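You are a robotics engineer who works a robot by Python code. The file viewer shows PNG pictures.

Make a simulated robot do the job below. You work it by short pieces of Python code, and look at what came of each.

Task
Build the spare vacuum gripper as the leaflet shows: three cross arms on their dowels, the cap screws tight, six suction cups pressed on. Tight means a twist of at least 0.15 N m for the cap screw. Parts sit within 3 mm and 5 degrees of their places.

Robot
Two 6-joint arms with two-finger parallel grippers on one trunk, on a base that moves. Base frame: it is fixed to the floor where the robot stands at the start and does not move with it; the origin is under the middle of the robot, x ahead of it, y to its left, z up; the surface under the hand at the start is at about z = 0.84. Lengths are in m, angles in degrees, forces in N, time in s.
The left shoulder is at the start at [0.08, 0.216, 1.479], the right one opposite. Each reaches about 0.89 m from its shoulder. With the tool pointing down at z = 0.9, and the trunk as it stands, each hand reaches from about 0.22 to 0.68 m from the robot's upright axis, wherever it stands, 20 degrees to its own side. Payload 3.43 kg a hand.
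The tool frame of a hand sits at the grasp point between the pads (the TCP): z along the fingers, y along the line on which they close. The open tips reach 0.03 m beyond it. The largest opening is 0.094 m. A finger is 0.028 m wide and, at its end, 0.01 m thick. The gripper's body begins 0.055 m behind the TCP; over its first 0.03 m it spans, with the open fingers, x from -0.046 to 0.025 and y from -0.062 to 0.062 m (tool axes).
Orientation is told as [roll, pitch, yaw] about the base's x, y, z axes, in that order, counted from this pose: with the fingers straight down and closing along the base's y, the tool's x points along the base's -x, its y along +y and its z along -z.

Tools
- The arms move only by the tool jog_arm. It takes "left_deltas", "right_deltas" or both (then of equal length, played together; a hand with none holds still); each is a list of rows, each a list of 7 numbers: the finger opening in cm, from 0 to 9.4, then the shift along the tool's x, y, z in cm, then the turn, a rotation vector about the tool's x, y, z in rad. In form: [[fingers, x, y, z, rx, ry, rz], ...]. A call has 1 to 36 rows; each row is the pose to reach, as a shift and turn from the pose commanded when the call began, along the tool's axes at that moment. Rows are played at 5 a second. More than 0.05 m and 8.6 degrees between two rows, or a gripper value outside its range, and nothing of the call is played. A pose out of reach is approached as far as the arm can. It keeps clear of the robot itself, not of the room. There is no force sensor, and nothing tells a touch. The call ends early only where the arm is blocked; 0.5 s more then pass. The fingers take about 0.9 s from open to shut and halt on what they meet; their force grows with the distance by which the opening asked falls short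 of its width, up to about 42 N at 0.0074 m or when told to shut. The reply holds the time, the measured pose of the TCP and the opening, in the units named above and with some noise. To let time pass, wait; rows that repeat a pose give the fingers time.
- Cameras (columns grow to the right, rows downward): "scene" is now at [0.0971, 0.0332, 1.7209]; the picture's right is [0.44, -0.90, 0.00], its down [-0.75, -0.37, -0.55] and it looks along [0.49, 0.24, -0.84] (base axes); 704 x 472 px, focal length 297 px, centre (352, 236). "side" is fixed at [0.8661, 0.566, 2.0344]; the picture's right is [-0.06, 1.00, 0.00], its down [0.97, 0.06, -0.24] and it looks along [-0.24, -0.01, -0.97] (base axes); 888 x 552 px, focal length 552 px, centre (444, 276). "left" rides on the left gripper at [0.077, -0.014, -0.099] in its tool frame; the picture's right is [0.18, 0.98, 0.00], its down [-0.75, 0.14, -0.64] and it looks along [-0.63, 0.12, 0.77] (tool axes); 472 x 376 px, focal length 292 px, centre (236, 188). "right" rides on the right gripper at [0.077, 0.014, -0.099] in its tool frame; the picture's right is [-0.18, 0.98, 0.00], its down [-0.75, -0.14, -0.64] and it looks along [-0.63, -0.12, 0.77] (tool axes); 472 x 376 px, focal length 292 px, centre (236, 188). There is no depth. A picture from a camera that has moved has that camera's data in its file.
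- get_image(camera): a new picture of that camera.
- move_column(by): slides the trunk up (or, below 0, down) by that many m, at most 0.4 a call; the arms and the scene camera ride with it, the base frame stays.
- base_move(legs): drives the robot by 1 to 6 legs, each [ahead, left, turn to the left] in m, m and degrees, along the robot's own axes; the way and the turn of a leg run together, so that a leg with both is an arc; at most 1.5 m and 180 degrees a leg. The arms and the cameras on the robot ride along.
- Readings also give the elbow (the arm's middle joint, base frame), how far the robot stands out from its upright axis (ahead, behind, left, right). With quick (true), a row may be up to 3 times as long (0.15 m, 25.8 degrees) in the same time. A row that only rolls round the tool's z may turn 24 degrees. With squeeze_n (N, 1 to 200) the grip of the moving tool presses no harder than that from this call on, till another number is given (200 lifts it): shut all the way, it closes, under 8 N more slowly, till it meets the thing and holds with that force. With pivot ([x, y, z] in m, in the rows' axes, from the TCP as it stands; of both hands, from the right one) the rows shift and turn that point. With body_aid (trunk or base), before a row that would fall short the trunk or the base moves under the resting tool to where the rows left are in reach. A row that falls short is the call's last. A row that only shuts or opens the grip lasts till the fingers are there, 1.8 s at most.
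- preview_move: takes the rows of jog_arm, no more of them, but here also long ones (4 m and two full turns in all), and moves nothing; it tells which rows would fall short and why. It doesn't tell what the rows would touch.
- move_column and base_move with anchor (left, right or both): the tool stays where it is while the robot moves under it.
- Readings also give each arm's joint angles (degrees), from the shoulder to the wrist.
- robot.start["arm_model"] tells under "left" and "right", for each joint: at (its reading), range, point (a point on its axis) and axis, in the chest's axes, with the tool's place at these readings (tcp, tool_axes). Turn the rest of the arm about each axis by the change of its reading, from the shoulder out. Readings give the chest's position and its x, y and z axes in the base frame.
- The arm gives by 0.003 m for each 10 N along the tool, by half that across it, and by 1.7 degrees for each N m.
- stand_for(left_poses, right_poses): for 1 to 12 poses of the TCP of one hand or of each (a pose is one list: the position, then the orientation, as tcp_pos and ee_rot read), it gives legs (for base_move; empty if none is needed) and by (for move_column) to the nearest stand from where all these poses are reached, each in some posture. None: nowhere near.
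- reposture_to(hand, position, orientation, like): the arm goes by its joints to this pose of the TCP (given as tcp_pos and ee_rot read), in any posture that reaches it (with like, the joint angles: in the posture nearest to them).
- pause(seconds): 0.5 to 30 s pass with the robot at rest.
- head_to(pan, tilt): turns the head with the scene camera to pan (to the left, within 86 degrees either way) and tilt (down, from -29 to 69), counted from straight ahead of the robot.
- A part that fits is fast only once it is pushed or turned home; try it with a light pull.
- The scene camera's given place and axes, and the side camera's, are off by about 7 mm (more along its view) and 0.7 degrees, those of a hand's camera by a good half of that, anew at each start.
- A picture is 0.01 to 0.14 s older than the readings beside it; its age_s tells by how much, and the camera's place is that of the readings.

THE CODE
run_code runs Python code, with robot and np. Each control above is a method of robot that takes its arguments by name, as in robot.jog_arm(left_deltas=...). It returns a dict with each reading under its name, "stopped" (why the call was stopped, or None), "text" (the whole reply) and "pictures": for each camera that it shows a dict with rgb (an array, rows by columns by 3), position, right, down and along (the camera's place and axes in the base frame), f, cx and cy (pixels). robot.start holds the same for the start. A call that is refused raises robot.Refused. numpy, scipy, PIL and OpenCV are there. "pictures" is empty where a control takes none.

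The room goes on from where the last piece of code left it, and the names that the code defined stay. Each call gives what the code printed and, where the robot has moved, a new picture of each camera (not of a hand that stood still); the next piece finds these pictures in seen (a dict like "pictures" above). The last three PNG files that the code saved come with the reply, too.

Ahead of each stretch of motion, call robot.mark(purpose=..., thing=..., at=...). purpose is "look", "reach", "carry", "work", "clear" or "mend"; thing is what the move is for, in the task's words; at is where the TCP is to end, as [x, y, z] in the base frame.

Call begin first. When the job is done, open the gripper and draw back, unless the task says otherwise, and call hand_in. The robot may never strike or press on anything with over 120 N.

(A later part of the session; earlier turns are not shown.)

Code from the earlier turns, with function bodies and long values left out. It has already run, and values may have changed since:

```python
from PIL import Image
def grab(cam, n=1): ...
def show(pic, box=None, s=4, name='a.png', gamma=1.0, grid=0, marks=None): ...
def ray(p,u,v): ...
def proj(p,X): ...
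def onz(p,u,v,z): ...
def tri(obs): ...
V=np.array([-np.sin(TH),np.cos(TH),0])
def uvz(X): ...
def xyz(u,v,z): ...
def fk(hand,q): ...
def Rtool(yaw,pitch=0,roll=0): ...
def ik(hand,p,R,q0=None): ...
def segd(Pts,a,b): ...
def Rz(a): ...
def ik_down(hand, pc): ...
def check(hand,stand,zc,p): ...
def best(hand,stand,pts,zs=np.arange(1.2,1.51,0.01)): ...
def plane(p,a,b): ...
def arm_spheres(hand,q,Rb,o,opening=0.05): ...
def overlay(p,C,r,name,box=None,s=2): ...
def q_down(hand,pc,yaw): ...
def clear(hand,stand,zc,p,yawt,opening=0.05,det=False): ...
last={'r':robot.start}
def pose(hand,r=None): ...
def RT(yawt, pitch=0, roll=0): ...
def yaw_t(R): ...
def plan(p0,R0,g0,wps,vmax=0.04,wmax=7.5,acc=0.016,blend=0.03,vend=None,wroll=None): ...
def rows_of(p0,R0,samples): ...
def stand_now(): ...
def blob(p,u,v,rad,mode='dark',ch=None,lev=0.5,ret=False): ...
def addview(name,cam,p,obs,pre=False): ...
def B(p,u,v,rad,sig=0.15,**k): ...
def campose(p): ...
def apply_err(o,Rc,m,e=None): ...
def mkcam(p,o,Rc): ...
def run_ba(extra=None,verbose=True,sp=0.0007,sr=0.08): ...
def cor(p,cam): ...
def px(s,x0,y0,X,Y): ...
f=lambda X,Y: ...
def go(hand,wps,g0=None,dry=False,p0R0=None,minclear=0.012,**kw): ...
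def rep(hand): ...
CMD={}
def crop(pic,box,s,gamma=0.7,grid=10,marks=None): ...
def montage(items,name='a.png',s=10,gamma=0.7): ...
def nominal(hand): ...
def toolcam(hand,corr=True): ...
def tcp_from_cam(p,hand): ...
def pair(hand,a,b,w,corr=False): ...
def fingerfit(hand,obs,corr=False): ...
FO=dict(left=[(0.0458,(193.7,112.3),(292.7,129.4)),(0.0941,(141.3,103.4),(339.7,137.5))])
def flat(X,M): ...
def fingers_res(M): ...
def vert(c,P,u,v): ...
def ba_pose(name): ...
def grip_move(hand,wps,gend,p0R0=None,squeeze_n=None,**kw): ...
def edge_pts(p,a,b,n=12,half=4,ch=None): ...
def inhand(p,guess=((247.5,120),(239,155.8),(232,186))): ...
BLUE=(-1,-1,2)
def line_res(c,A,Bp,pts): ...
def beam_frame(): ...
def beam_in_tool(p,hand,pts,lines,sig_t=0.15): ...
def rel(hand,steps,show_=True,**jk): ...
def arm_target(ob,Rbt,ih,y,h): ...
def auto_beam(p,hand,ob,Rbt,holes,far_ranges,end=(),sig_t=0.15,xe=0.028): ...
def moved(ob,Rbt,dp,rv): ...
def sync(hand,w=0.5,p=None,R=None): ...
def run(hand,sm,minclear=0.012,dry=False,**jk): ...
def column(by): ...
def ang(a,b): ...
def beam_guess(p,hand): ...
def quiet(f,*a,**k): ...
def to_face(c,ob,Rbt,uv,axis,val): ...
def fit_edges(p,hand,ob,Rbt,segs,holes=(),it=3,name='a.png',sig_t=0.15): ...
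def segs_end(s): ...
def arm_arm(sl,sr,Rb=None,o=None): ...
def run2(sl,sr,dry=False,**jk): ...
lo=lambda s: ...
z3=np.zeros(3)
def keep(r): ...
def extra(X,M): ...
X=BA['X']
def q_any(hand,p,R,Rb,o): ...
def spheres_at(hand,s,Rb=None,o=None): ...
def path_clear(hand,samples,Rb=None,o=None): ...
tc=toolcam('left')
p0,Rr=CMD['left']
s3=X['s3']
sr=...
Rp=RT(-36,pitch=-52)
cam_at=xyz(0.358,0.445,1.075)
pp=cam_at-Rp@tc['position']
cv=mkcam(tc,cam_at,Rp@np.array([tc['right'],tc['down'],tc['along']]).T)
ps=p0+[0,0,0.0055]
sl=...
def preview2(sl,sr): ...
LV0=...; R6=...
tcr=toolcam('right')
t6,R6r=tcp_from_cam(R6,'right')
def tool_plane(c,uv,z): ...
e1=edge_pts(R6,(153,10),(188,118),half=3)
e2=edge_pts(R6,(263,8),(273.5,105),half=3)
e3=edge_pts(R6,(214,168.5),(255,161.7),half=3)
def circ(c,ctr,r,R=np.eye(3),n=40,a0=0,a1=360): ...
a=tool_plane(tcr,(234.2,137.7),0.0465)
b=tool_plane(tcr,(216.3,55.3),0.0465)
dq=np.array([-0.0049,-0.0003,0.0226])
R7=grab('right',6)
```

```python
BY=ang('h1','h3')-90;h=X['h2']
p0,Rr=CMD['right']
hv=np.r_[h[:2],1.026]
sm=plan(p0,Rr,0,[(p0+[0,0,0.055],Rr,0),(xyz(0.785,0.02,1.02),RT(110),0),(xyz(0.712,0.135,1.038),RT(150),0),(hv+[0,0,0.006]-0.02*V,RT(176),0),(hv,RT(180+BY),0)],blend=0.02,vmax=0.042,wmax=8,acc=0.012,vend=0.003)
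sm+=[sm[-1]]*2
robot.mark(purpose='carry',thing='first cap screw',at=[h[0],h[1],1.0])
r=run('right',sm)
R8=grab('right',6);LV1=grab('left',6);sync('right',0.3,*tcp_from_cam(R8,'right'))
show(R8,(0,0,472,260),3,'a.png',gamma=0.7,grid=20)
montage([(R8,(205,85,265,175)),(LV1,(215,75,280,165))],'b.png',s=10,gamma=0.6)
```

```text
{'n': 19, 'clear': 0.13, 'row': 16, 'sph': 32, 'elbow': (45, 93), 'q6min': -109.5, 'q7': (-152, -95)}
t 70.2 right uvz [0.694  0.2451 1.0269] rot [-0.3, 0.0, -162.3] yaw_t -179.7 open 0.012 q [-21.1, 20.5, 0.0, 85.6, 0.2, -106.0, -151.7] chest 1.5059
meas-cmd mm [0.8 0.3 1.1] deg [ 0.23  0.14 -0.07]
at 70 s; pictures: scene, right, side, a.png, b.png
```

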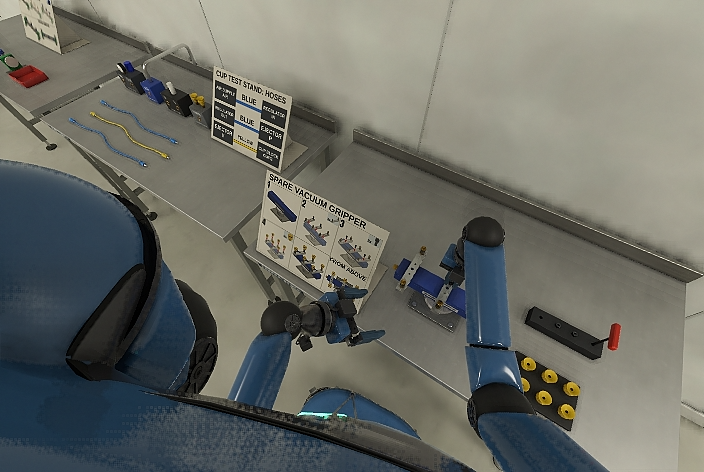

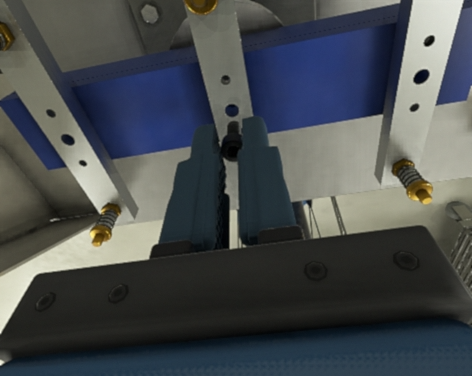

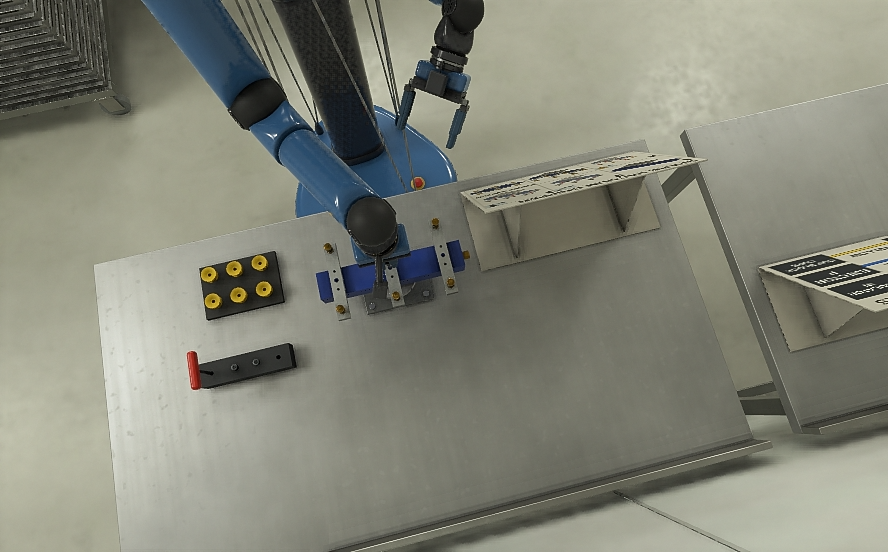

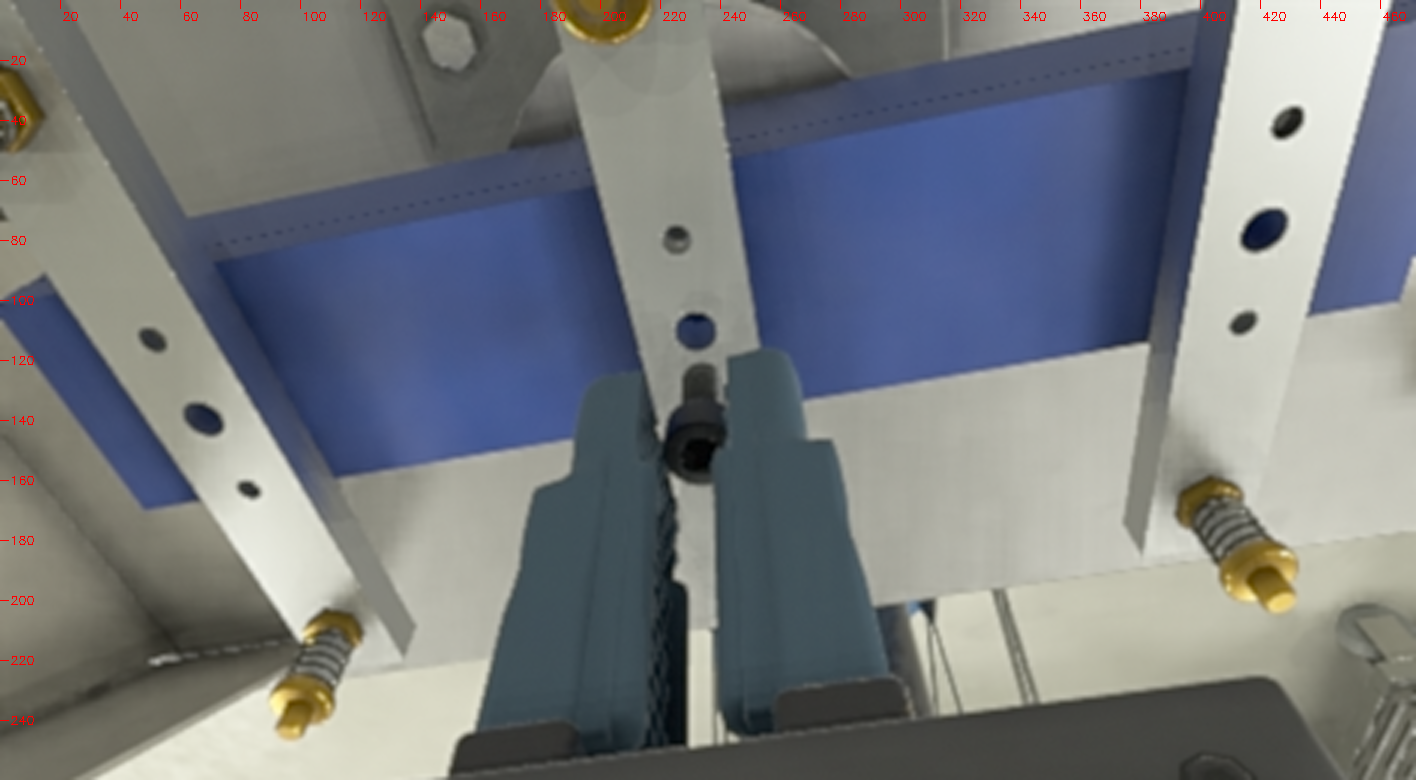

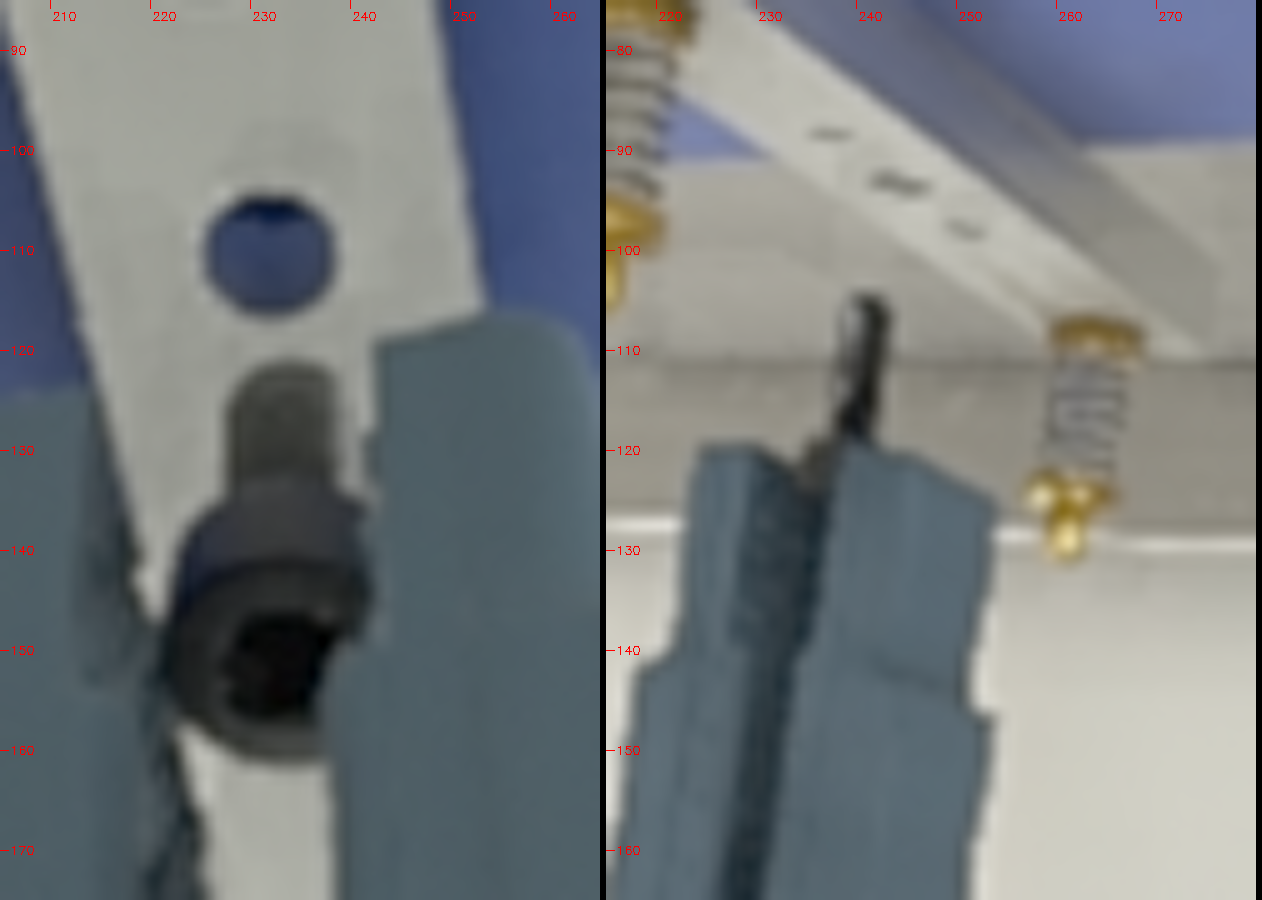

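```python
PH={f'p{i+1}{s}':(dx,(i-1)*0.11,0.014) for i in range(3) for s,dx in (('n',-0.019),('',0),('f',0.019))}
def fit_holes(p,hand,keys,guess=None,name=None,verbose=True):
    c=toolcam(hand);ob,Rbt=beam_guess(p,hand) if guess is None else guess
    for it in range(2):
        pts=[]
        for k in keys:
            m=np.array(PH[k]);Q=ob+Rbt@m;rad=(0.0043 if len(k)==2 else 0.0028)*291.7/np.linalg.norm(Q-c['position'])*1.15
            b=blob(p,*proj(c,Q),rad,ch=(0.45,0.45,0.1));b=blob(p,*b,rad,ch=(0.45,0.45,0.1));pts.append((m,b,0.3))
        ob,Rbt=(quiet(beam_in_tool,p,hand,pts,[]) if (it==0 or not verbose) else beam_in_tool(p,hand,pts,[]))
    if name: Image.fromarray(crop(p,(0,0,472,260),3,0.8,20,[q[1] for q in pts])).save(name)
    return ob,Rbt,{k:(q[1][0],q[1][1],0.2) for k,q in zip(keys,pts)}
ob,Rbt,oo=fit_holes(R8,'right',['p1n','p1','p1f','p2','p2f','p3n','p3','p3f'])
print('hole in tool',(ob+Rbt@PH['p2'])*1e3,'beam z in tool',Rbt[:,2])
addview('R8','right',R8,oo)
for L_ in (0.020,0.022,0.025):
    print(L_,tool_plane(tcr,(233.4,125.6),0.0237+0.0075+L_)*1e3)
print('head',tool_plane(tcr,(233.0,151.3),0.0237)*1e3)
cl=cor(LV1,'left');t8,R8r=tcp_from_cam(R8,'right')
tipw=onz(cl,241.0,104.9,0.97)
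print('left view: hole',proj(cl,X['h2']+[0,0,0.014]),'px/mm',np.linalg.norm(proj(cl,X['h2']+[0,0,0.024])-proj(cl,X['h2']+[0,0,0.014]))/10,proj(cl,X['h2']+[0,0,0.024])-proj(cl,X['h2']+[0,0,0.014]))
hd=np.array([0.0004,-0.0001,0.0237])
montage([(R8,(210,95,255,170),[circ(tcr,hd,0.006),circ(tcr,hd+[0,0,0.0075],0.006),circ(tcr,hd+[0,0,0.0295],0.003),circ(tcr,ob+Rbt@PH['p2'],0.0043)])],'a.png',s=12,gamma=0.5)
```

```text
shift vs readings mm [ 2.01 -0.92  0.7 ] deg [-0.05  0.01  0.04]
  res [[0.1, -0.13], [-0.01, 0.0], [-0.08, 0.08], [0.04, -0.05], [0.06, 0.11], [-0.13, -0.15], [0.07, 0.1], [-0.05, 0.03]]
hole in tool [ 1.2809 -0.3434 68.5178] beam z in tool [-0.0008 -0.0054 -1.    ]
0.02 [ 0.1076  0.1888 51.2   ]
0.022 [-0.9367 -0.0053 53.2   ]
0.025 [-2.5032 -0.2965 56.2   ]
head [ 0.6004 -0.0059 23.7   ]
left view: hole [244.2334  94.4625] px/mm 0.7550446686107588 [-1.0925  7.471 ]
at 70 s; pictures: a.png
```

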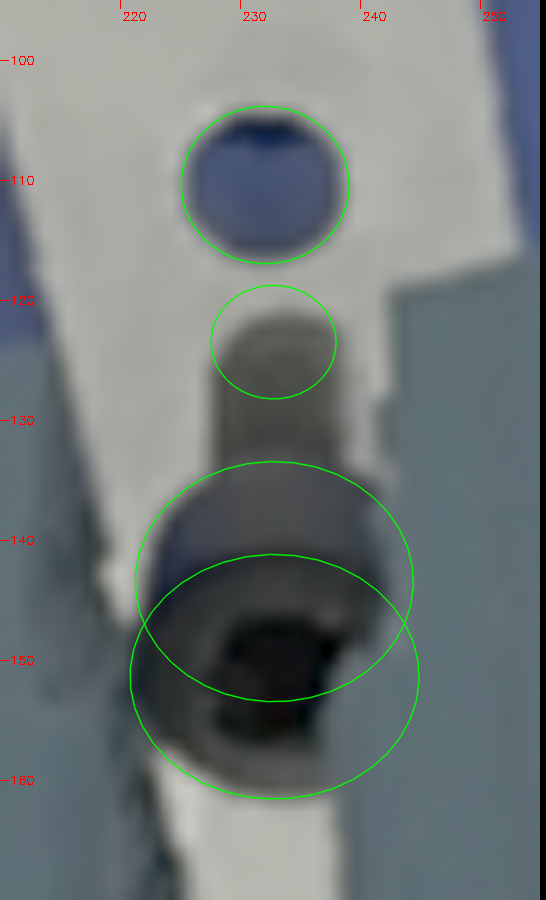

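```python
dq=np.array([0.0009,-0.0003,0.033])
r=rel('right',[(0,dq*[min(1,f*4),min(1,f*4),f],z3) for f in (0.15,0.33,0.5,0.68,0.85,0.96,1,1)])
R9=grab('right',5);LV2=grab('left',5)
ob,Rbt,oo=fit_holes(R9,'right',['p1n','p1','p1f','p2f','p3n','p3','p3f'],name='a.png')
print('hole in tool',(ob+Rbt@PH['p2'])*1e3);sync('right',0,*tcp_from_cam(R9,'right'))
montage([(R9,(205,105,265,175),[circ(tcr,hd,0.006)]),(LV2,(215,65,280,135))],'b.png',s=10,gamma=0.6)
```

```text
t 71.9 right uvz [0.6958 0.2454 0.9966] rot [-0.2, 0.1, -162.4] yaw_t -179.8 open 0.012 q [-21.1, 20.1, 0.0, 80.6, 0.2, -100.5, -151.7] chest 1.5062
shift vs readings mm [ 0.45 -1.    1.15] deg [ 0.14 -0.55  0.05]
  res [[0.19, 0.87], [0.26, 1.45], [-0.08, 2.06], [-1.65, -8.66], [0.51, 1.16], [0.67, 1.67], [0.35, 1.95]]
hole in tool [-1.0391  0.3856 37.3958]
meas-cmd mm [0.2 0.8 2.2] deg [ 0.19 -0.02 -0.07]
at 72 s; pictures: scene, right, side, a.png, b.png
```

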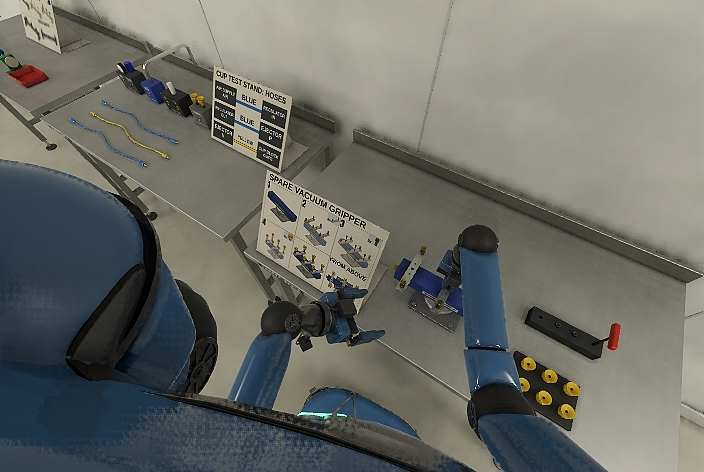

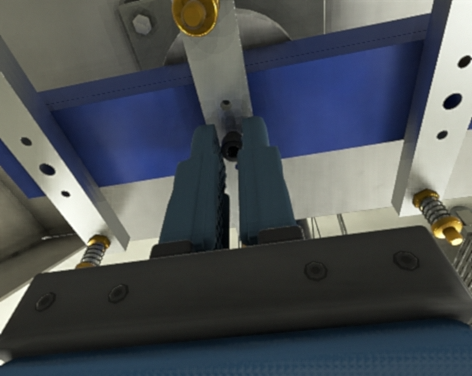

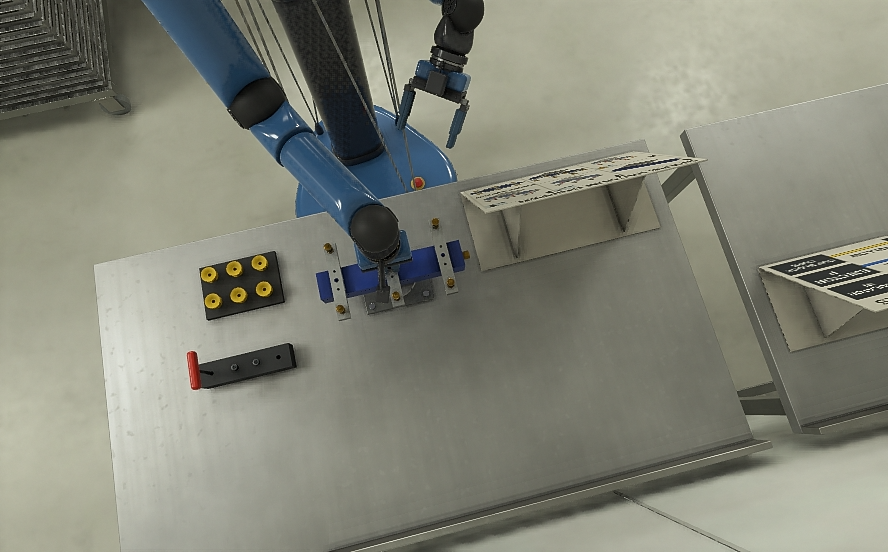

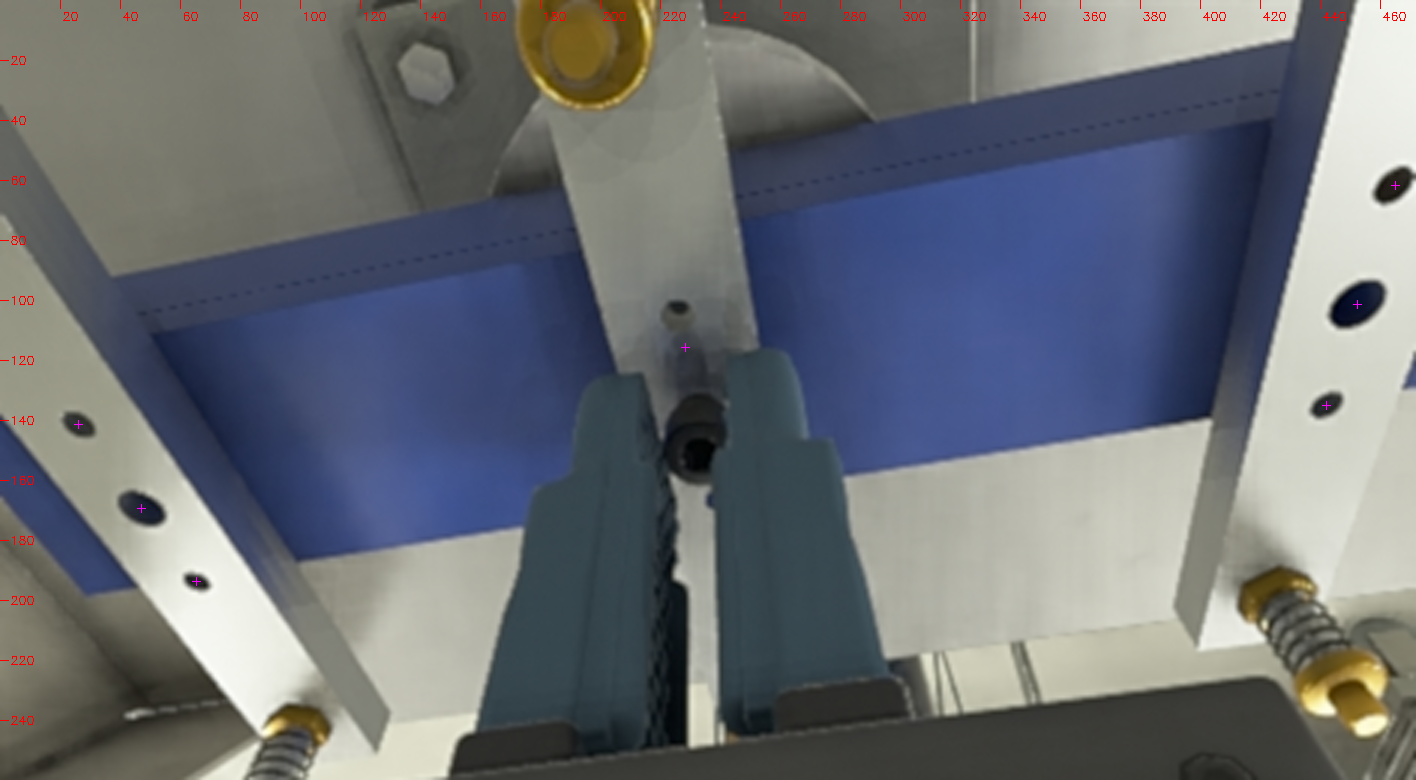

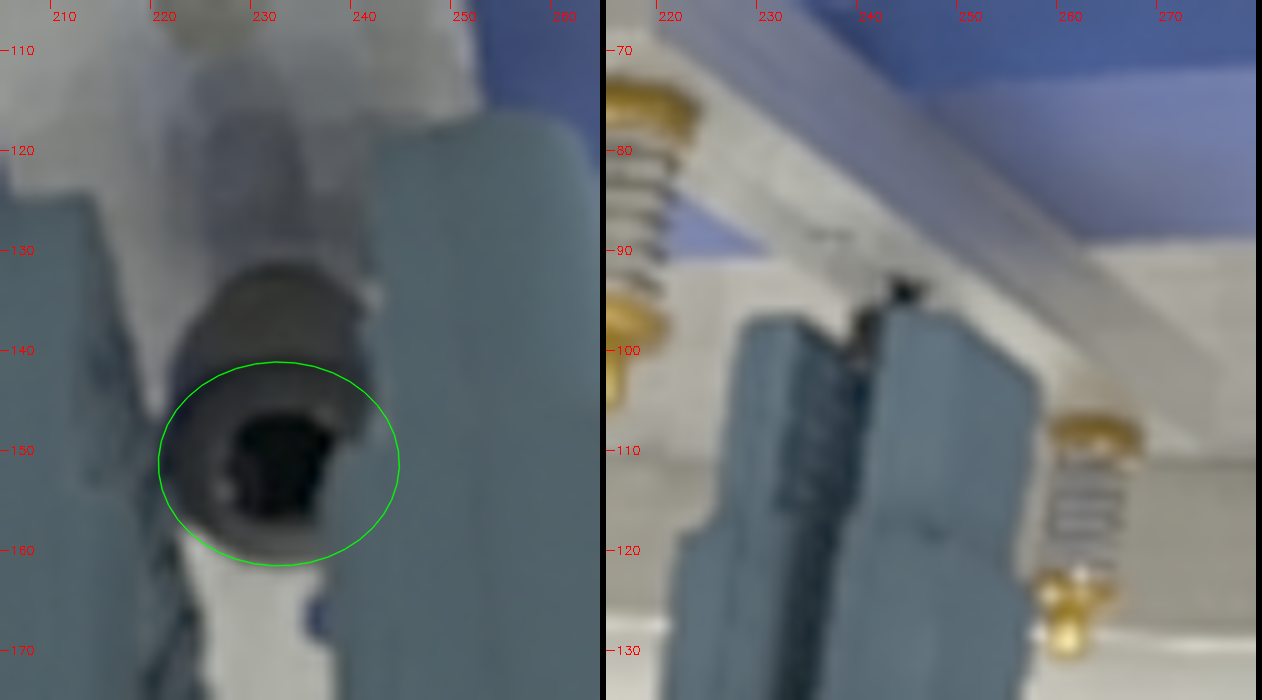

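```python
K2=['p1n','p1','p3n','p3','p3f']
ob,Rbt,oo=fit_holes(R9,'right',K2)
print('hole in tool',(ob+Rbt@PH['p2'])*1e3,Rbt[:,2])
print(last['r']['text'])
def roll_rows(g,total,dp=(0,0,0),start=0,base=(0,0,0),step=23.5):
    n=int(np.ceil((abs(total)+step*0.9)/step));w=np.ones(n);w[0]=0.55;w[-1]=0.55
    f=np.cumsum(w)/w.sum()
    return [(g,np.array(base)+np.array(dp)*x,np.array([0,0,np.radians(start+total*x)])) for x in f]
st=roll_rows(0,318,(0,0,0.001))
def pv(hand,st):
    rows=[[float(np.clip(g*100,0,9.4))]+[float(v*100) for v in dp]+[float(v) for v in rv] for g,dp,rv in st]
    return robot.preview_move(**{hand+'_deltas':rows})['text']
print(len(st),pv('right',st))
```

```text
shift vs readings mm [ 1.01 -1.2   1.57] deg [0.01 0.01 0.04]
  res [[0.08, -0.12], [-0.04, 0.12], [-0.14, -0.14], [0.13, 0.08], [-0.03, 0.05]]
hole in tool [-0.3443  0.1501 37.809 ] [ 0.0013 -0.0038 -1.    ]
clock: 71.9
left_tcp_pos: [0.3292, 0.5053, 1.0769]
left_ee_rot: [0.3, -52.2, -18.9]
left_opening: 0.0925
left_joint angles: [9.2, -39.0, 0.0, 135.8, 43.3, -66.1, -59.7]
left_elbow: [-0.0907, 0.3774, 1.203]
right_tcp_pos: [0.5906, 0.4422, 0.9966]
right_ee_rot: [-0.2, 0.1, -162.4]
right_opening: 0.012
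right_joint angles: [-21.1, 20.1, 0.0, 80.6, 0.2, -100.5, -151.7]
right_elbow: [0.3663, 0.2141, 1.1784]
right joints allow a turn about the tool's z of: [320.0, -20.0]
trunk travel left (down, up): [-0.838, 0.002]
robot x, y, heading: [0.0935, 0.2576, 24.7]
stands out: [0.628, 0.407, 0.358, 0.316]
chest position: [0.0942, 0.2597, 1.5062]
chest axes: [[0.9075, 0.42, 0.0004], [-0.42, 0.9075, 0.0], [-0.0003, -0.0002, 1.0]]
head pan, tilt: [26.4, 56.9]
15 every row is in reach
at 72 s; pictures: scene, side
```

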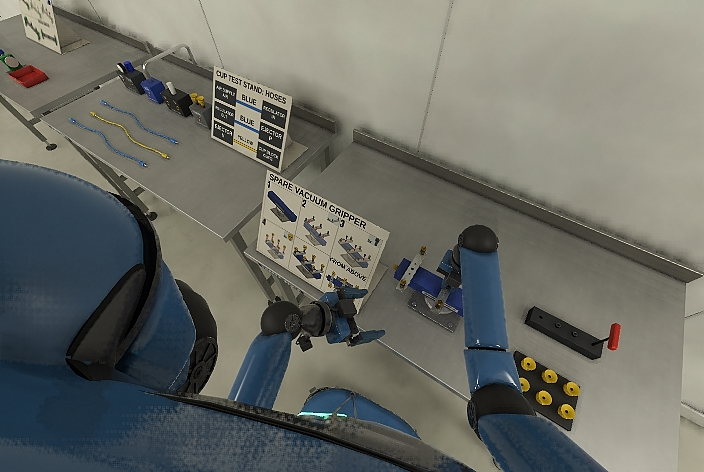

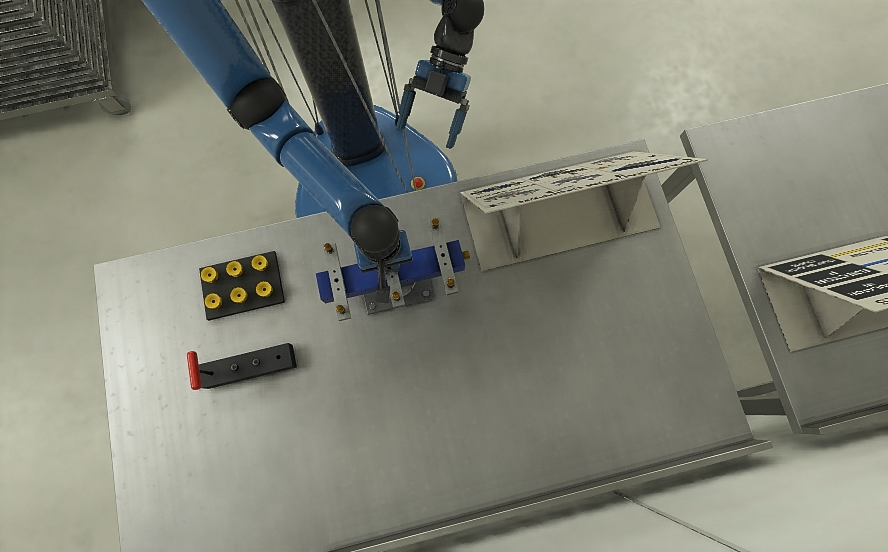

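```python
robot.mark(purpose='work',thing='first cap screw',at=list(pose('right')[0]-[0,0,0.006]))
r=rel('right',st+[st[-1]])
R10=grab('right',5);LV3=grab('left',5);sync('right',0,*tcp_from_cam(R10,'right'))
def head_ring(p):
    g=np.asarray(p['rgb'],float).mean(2);return g
ob,Rbt=beam_guess(R10,'right')
print({k:np.round(proj(tcr,ob+Rbt@PH[k])).tolist() for k in PH})
show(R10,(0,0,472,260),3,'a.png',gamma=0.7,grid=20)
montage([(R10,(205,105,265,175),[circ(tcr,hd,0.006)]),(LV3,(215,65,280,135))],'b.png',s=10,gamma=0.6)
```

```text
t 75.3 right uvz [0.695  0.2458 0.9954] rot [-0.2, 0.0, -120.3] yaw_t -137.7 open 0.012 q [-21.2, 20.2, 0.0, 80.2, 0.2, -100.5, 166.3] chest 1.5061
meas-cmd mm [-0.5  1.3  4.2] deg [ 0.    0.13 -0.03]
{'p1n': [355.0, 231.0], 'p1': [377.0, 215.0], 'p1f': [400.0, 197.0], 'p2n': [218.0, 165.0], 'p2': [235.0, 141.0], 'p2f': [255.0, 112.0], 'p3n': [2.0, 61.0], 'p3': [6.0, 19.0], 'p3f': [10.0, -30.0]}
at 75 s; pictures: scene, right, side, a.png, b.png
```

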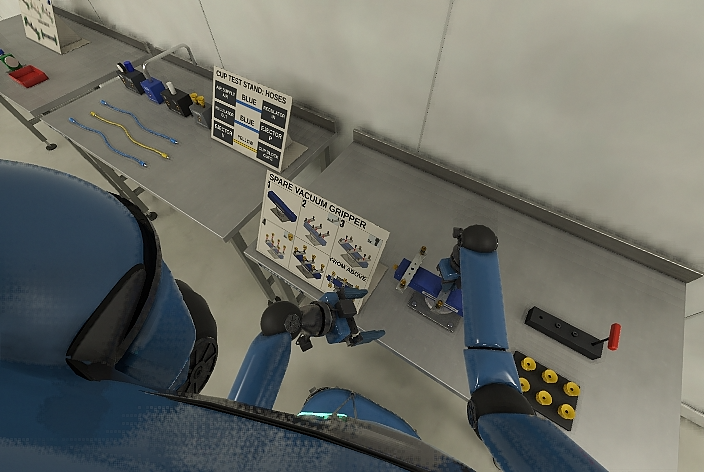

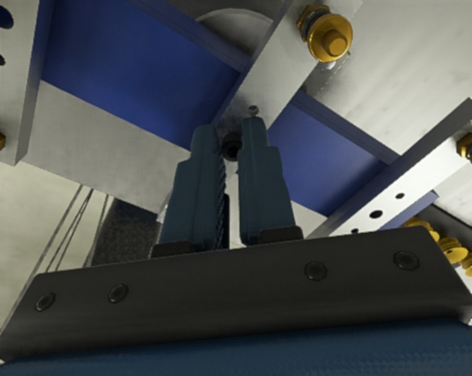

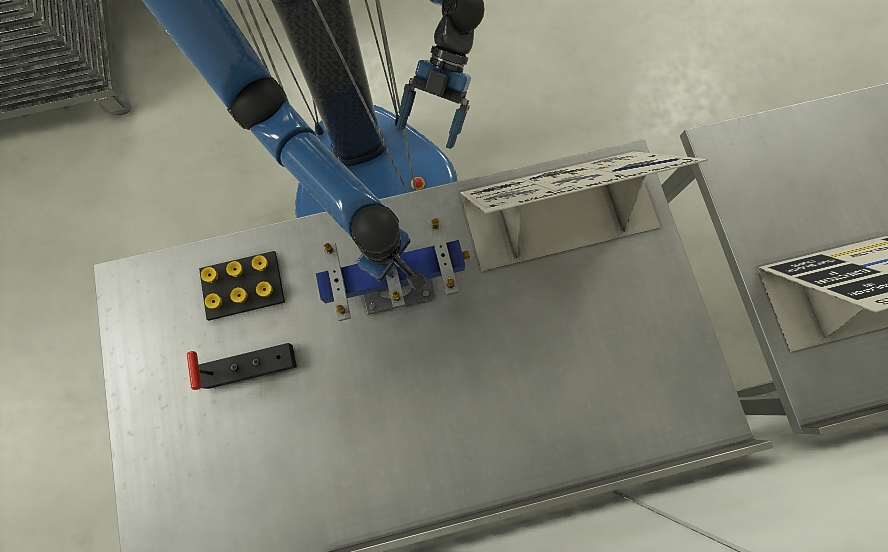

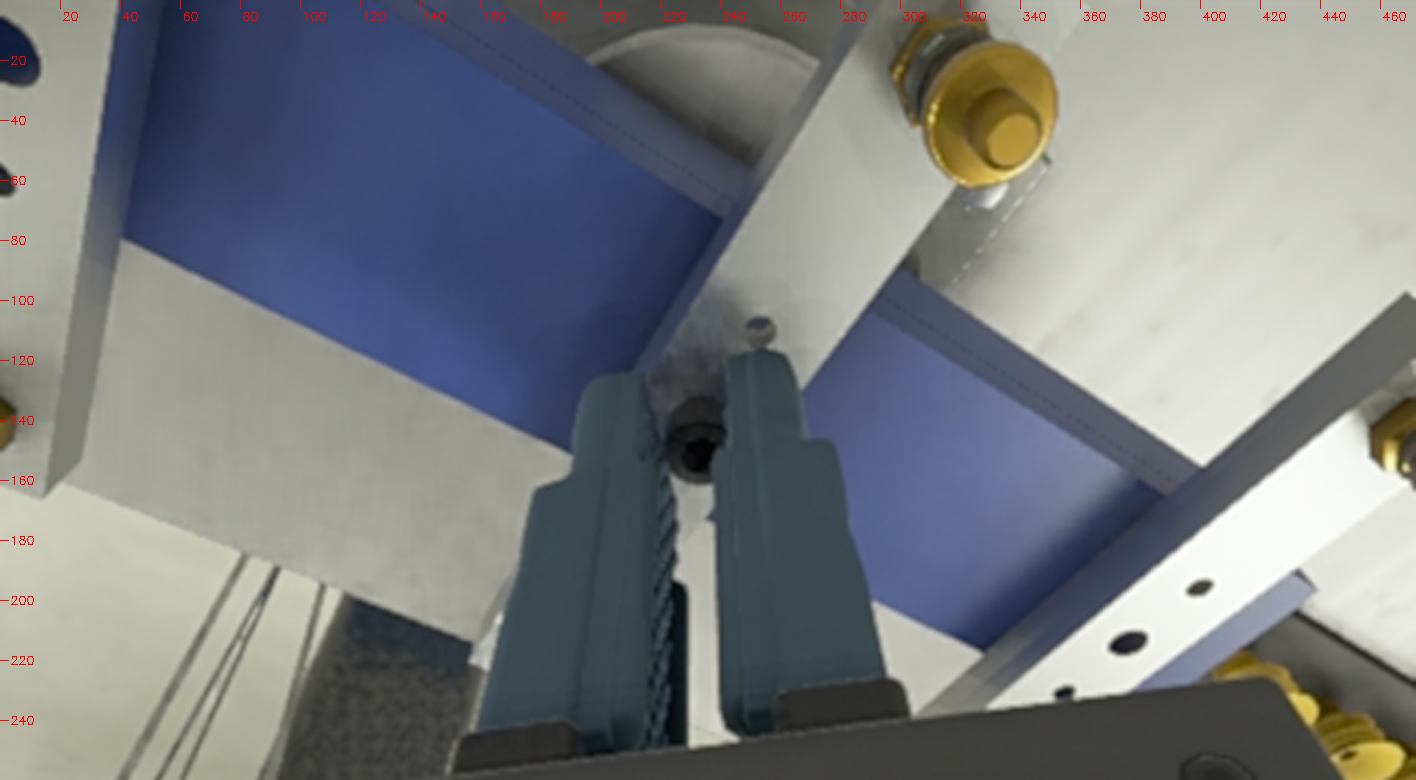

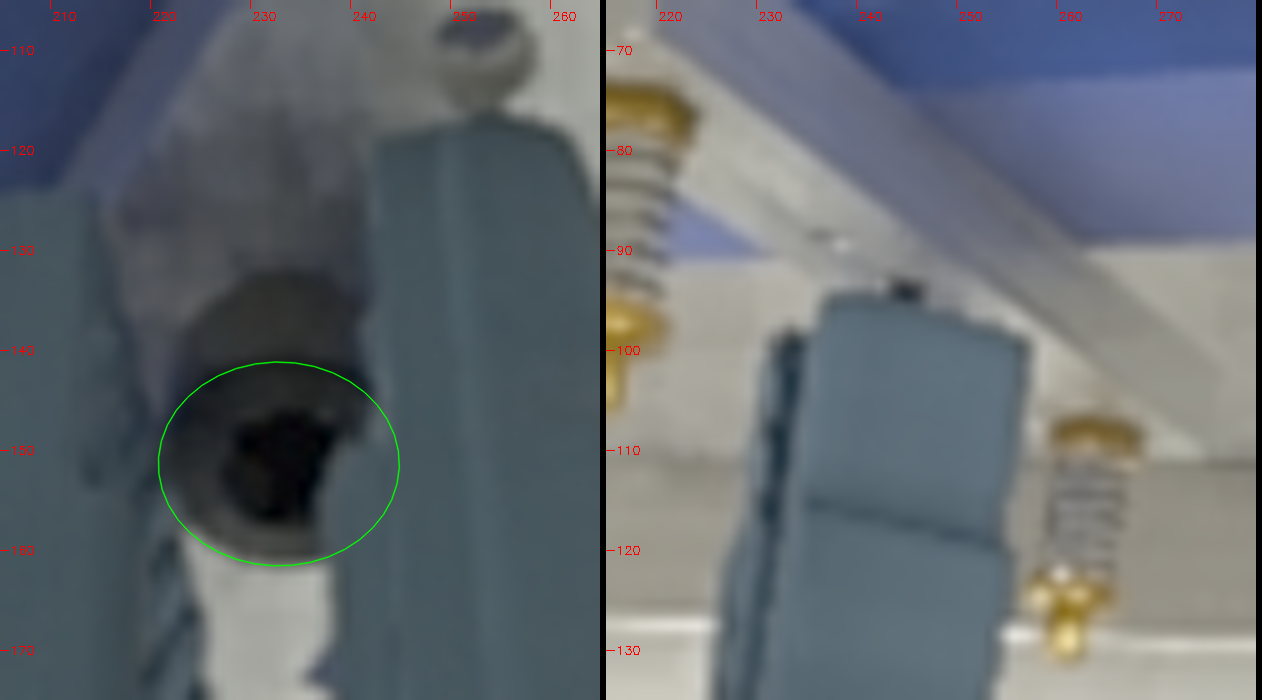

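```python
HR=[(PH['p1'],0.0043,0.25),(PH['p1f'],0.0028,0.25)]
SGR=[((-0.028,0.095,0),(-0.028,0.03,0),BLUE,0.15),((-0.028,-0.06,0),(-0.028,-0.085,0),BLUE,0.2),((0.028,0.06,-0.04),(0.028,0.02,-0.04),BLUE,0.3),((0.028,-0.04,-0.04),(0.028,-0.10,-0.04),BLUE,0.3),
     ((-0.02,0.0975,0.014),(-0.07,0.0975,0.014),None,0.3),((0.05,-0.0125,0.014),(0.025,-0.0125,0.014),None,0.3)]
ob,Rbt=fit_edges(R10,'right',*beam_guess(R10,'right'),SGR[:4],HR,it=4)
print('hole in tool',(ob+Rbt@PH['p2'])*1e3,Rbt[:,2])
print(to_face(tcr,ob,Rbt,(253.3,110.2),2,0.014))
```

```text
shift vs readings mm [ 0.88 -0.34 -0.6 ] deg [ 0.22  0.01 -0.08]
  res [[0.07, -0.05], [-0.07, 0.05], [-0.24, 0.1, 0.18], [-1.94, -0.22, -0.11], [-0.31, -0.27, -0.2], [-0.26, 0.34, 0.66]]
hole in tool [-0.7004  0.6777 36.6611] [-0.0032  0.     -1.    ]
[0.0193 0.0009 0.014 ]
at 75 s; pictures: a.png
```

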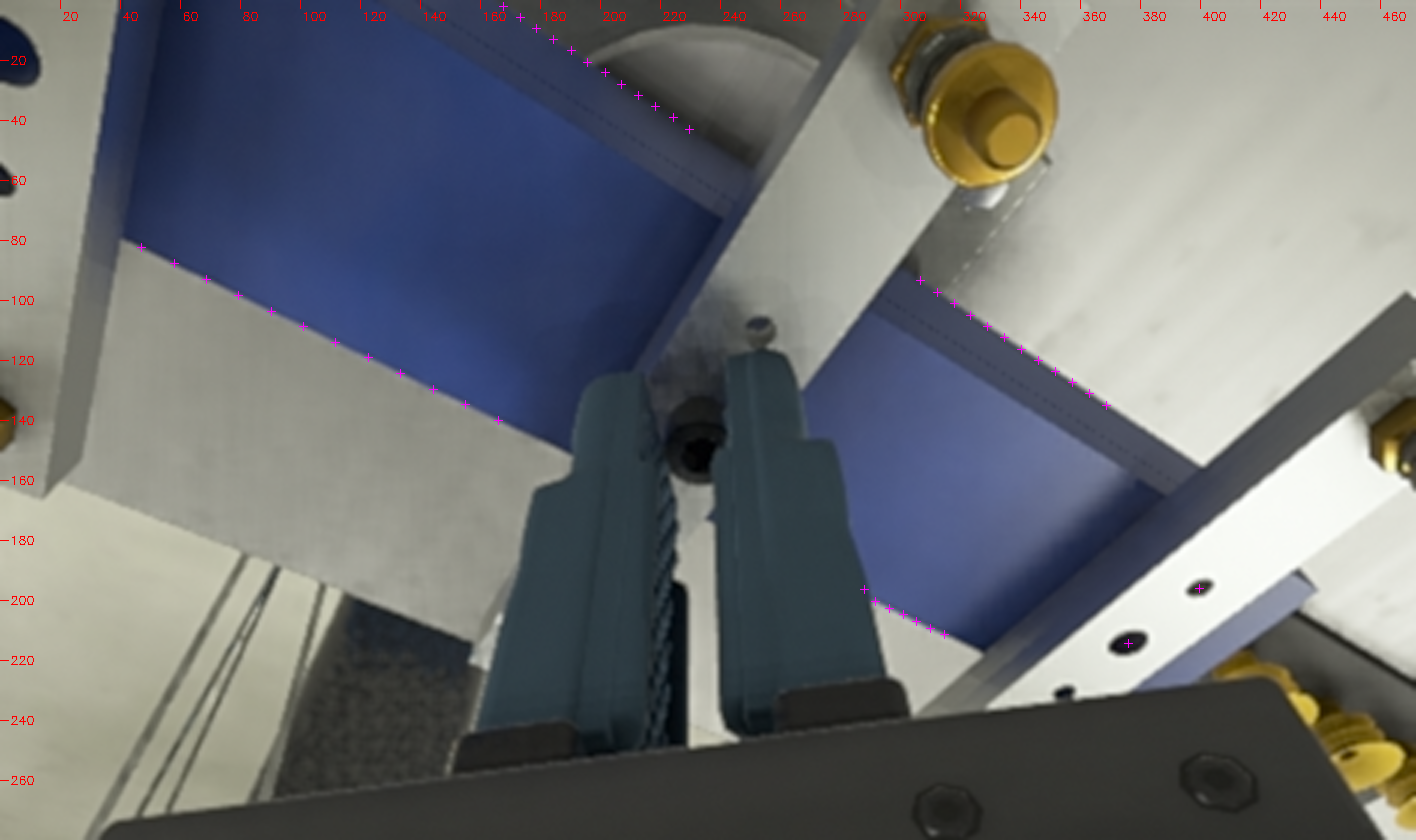

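```python
up=np.array([0,0,-0.002])
st=[(0,up,z3),(0.022,up,z3)]+roll_rows(0.022,-334,base=up)
r=rel('right',st+[st[-1]])
R11=grab('right',5);LV4=grab('left',5);sync('right',0,*tcp_from_cam(R11,'right'))
ob,Rbt=beam_guess(R11,'right')
print({k:np.round(proj(tcr,ob+Rbt@PH[k])).tolist() for k in PH})
montage([(R11,(205,95,265,175),[circ(tcr,hd,0.006)]),(LV4,(215,65,280,135))],'b.png',s=10,gamma=0.6)
```

```text
t 79.7 right uvz [0.6931 0.2444 0.9939] rot [0.4, -0.1, -146.1] yaw_t -163.5 open 0.0221 q [-21.4, 20.0, 0.0, 80.4, -0.3, -100.7, -167.6] chest 1.5061
meas-cmd mm [-0.8  0.1 -0.2] deg [-0.47 -0.12  0.06]
{'p1n': [414.0, 182.0], 'p1': [430.0, 156.0], 'p1f': [450.0, 125.0], 'p2n': [231.0, 170.0], 'p2': [234.0, 141.0], 'p2f': [237.0, 107.0], 'p3n': [28.0, 156.0], 'p3': [15.0, 125.0], 'p3f': [-2.0, 88.0]}
at 80 s; pictures: scene, right, side, b.png
```

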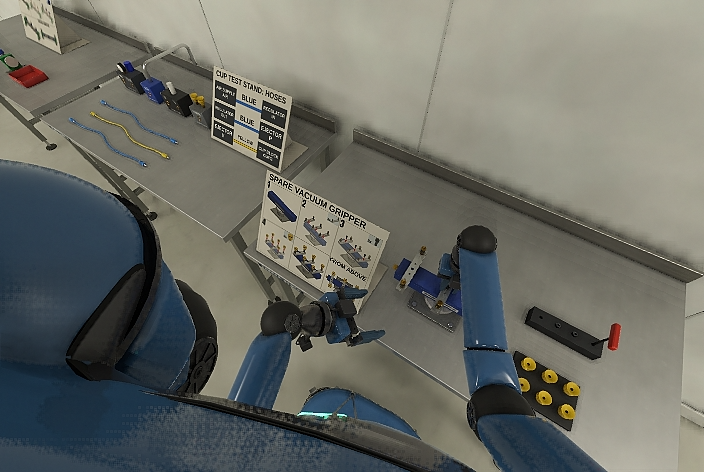

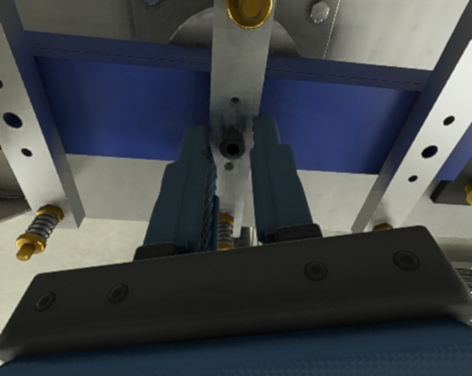

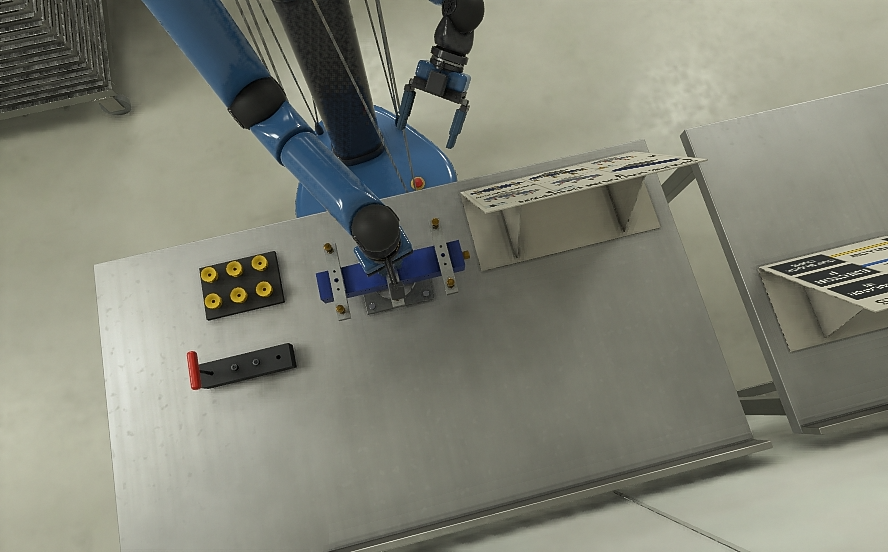

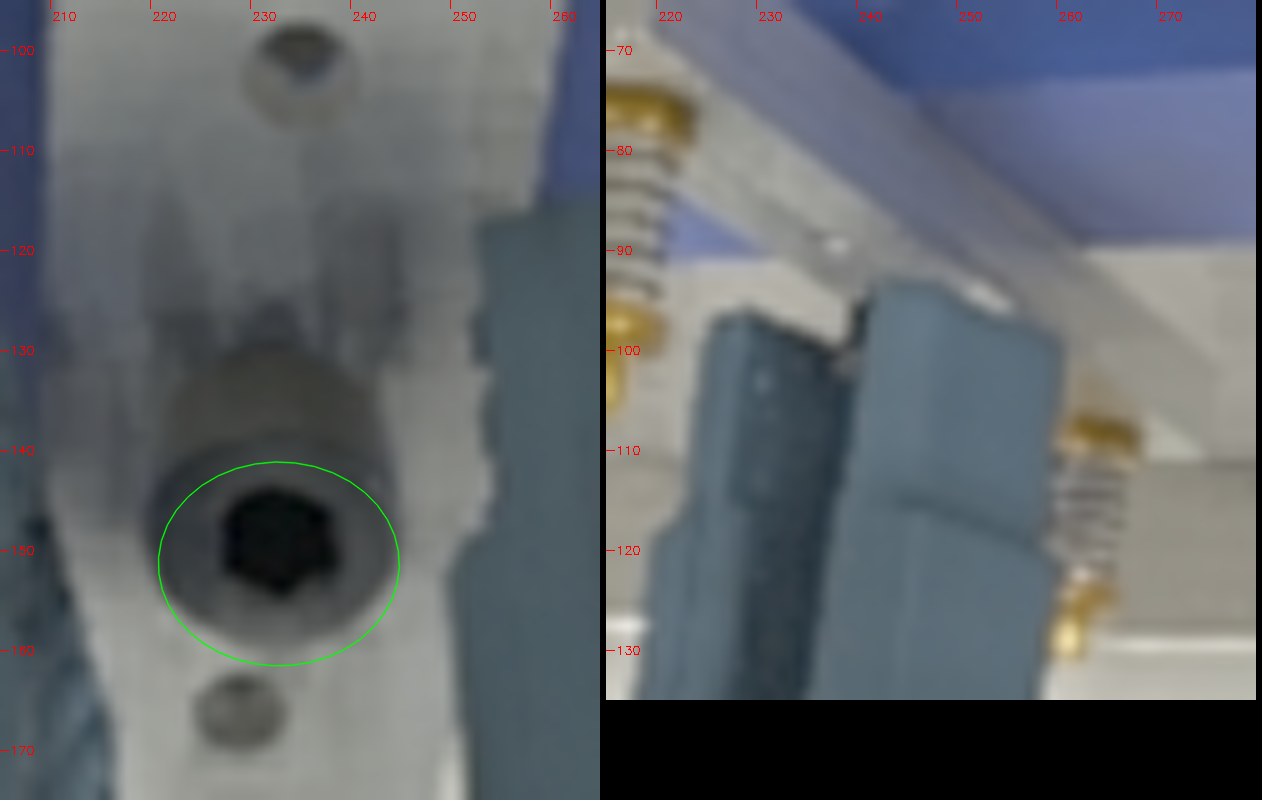

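```python
def head_fit(p,ob,Rbt,key,g=(232.5,149),show_=None):
    # socket centre -> height along the hole axis
    b=blob(p,*g,6.0);b=blob(p,*b,6.0)
    Hh=ob+Rbt@PH[key]
    hs=np.linspace(0.004,0.02,161);e=[np.linalg.norm(proj(tcr,Hh+Rbt[:,2]*x)-b) for x in hs];i=int(np.argmin(e))
    print('socket px',np.round(b,2),'top height mm %.1f'%(hs[i]*1e3),'miss px %.2f'%e[i],'hole in tool',np.round(Hh*1e3,2))
    if show_: montage([(p,(205,95,265,175),[circ(tcr,Hh+Rbt[:,2]*hs[i],0.0062),circ(tcr,Hh+Rbt[:,2]*(hs[i]-0.008),0.0062),b])],show_,s=10,gamma=0.55)
    return hs[i],Hh
K2=['p1n','p1','p1f','p3n','p3','p2n']
ob,Rbt,oo=fit_holes(R11,'right',K2)
hh,Hh=head_fit(R11,ob,Rbt,'p2',show_='a.png');print(Rbt[:,2])
```

```text
shift vs readings mm [ 2.01 -0.33  1.08] deg [-0.04  0.01  0.03]
  res [[0.05, -0.01], [-0.01, 0.03], [-0.04, 0.04], [-0.2, -0.13], [0.11, 0.2], [0.09, -0.15]]
socket px [232.87 149.12] top height mm 11.8 miss px 0.56 hole in tool [ 1.72 -0.22 35.86]
[-0.0024  0.0064 -1.    ]
at 80 s; pictures: a.png
```

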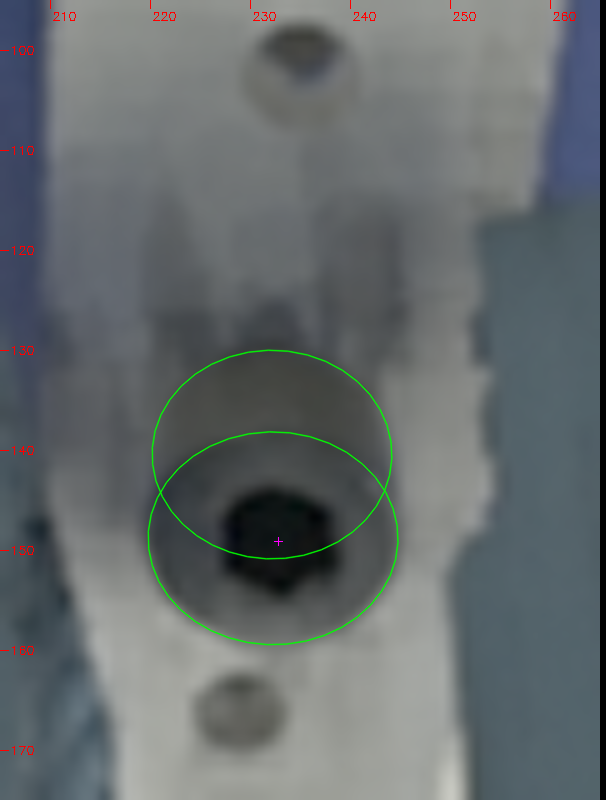

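```python
def cycle(shift,feed,total=334,g_open=0.021,ret=True):
    shift=np.array(shift,float);fd=np.array([0,0,feed])
    st=([(g_open,shift,z3)] if np.linalg.norm(shift)>1e-5 else [])+[(0,shift,z3)]+roll_rows(0,total,fd,base=shift)
    if ret:
        st+=[(g_open,shift+fd,st[-1][2])]+roll_rows(g_open,-total,start=total,base=shift+fd)
    return st
st=cycle([0.0012,-0.0001,0],0.0012);print(len(st))
r=rel('right',st)
R12=grab('right',5)
ob,Rbt,oo=fit_holes(R12,'right',K2)
hh,Hh=head_fit(R12,ob,Rbt,'p2',g=(232.5,151),show_='a.png');print(Rbt[:,2])
```

```text
35
t 87.8 right uvz [0.6949 0.2453 0.9937] rot [0.2, -0.2, -146.2] yaw_t -163.6 open 0.0213 q [-21.3, 20.3, 0.0, 79.8, -0.2, -100.4, -167.6] chest 1.506
shift vs readings mm [ 2.19 -1.43  0.33] deg [0.02 0.01 0.39]
  res [[0.15, -0.07], [-0.04, 0.09], [-0.06, 0.07], [-0.07, -0.06], [0.04, 0.09], [-0.0, -0.13]]
socket px [234.1  151.96] top height mm 10.8 miss px 0.26 hole in tool [ 0.22  0.29 34.41]
[-0.0045  0.0043 -1.    ]
at 88 s; pictures: scene, side, a.png
```

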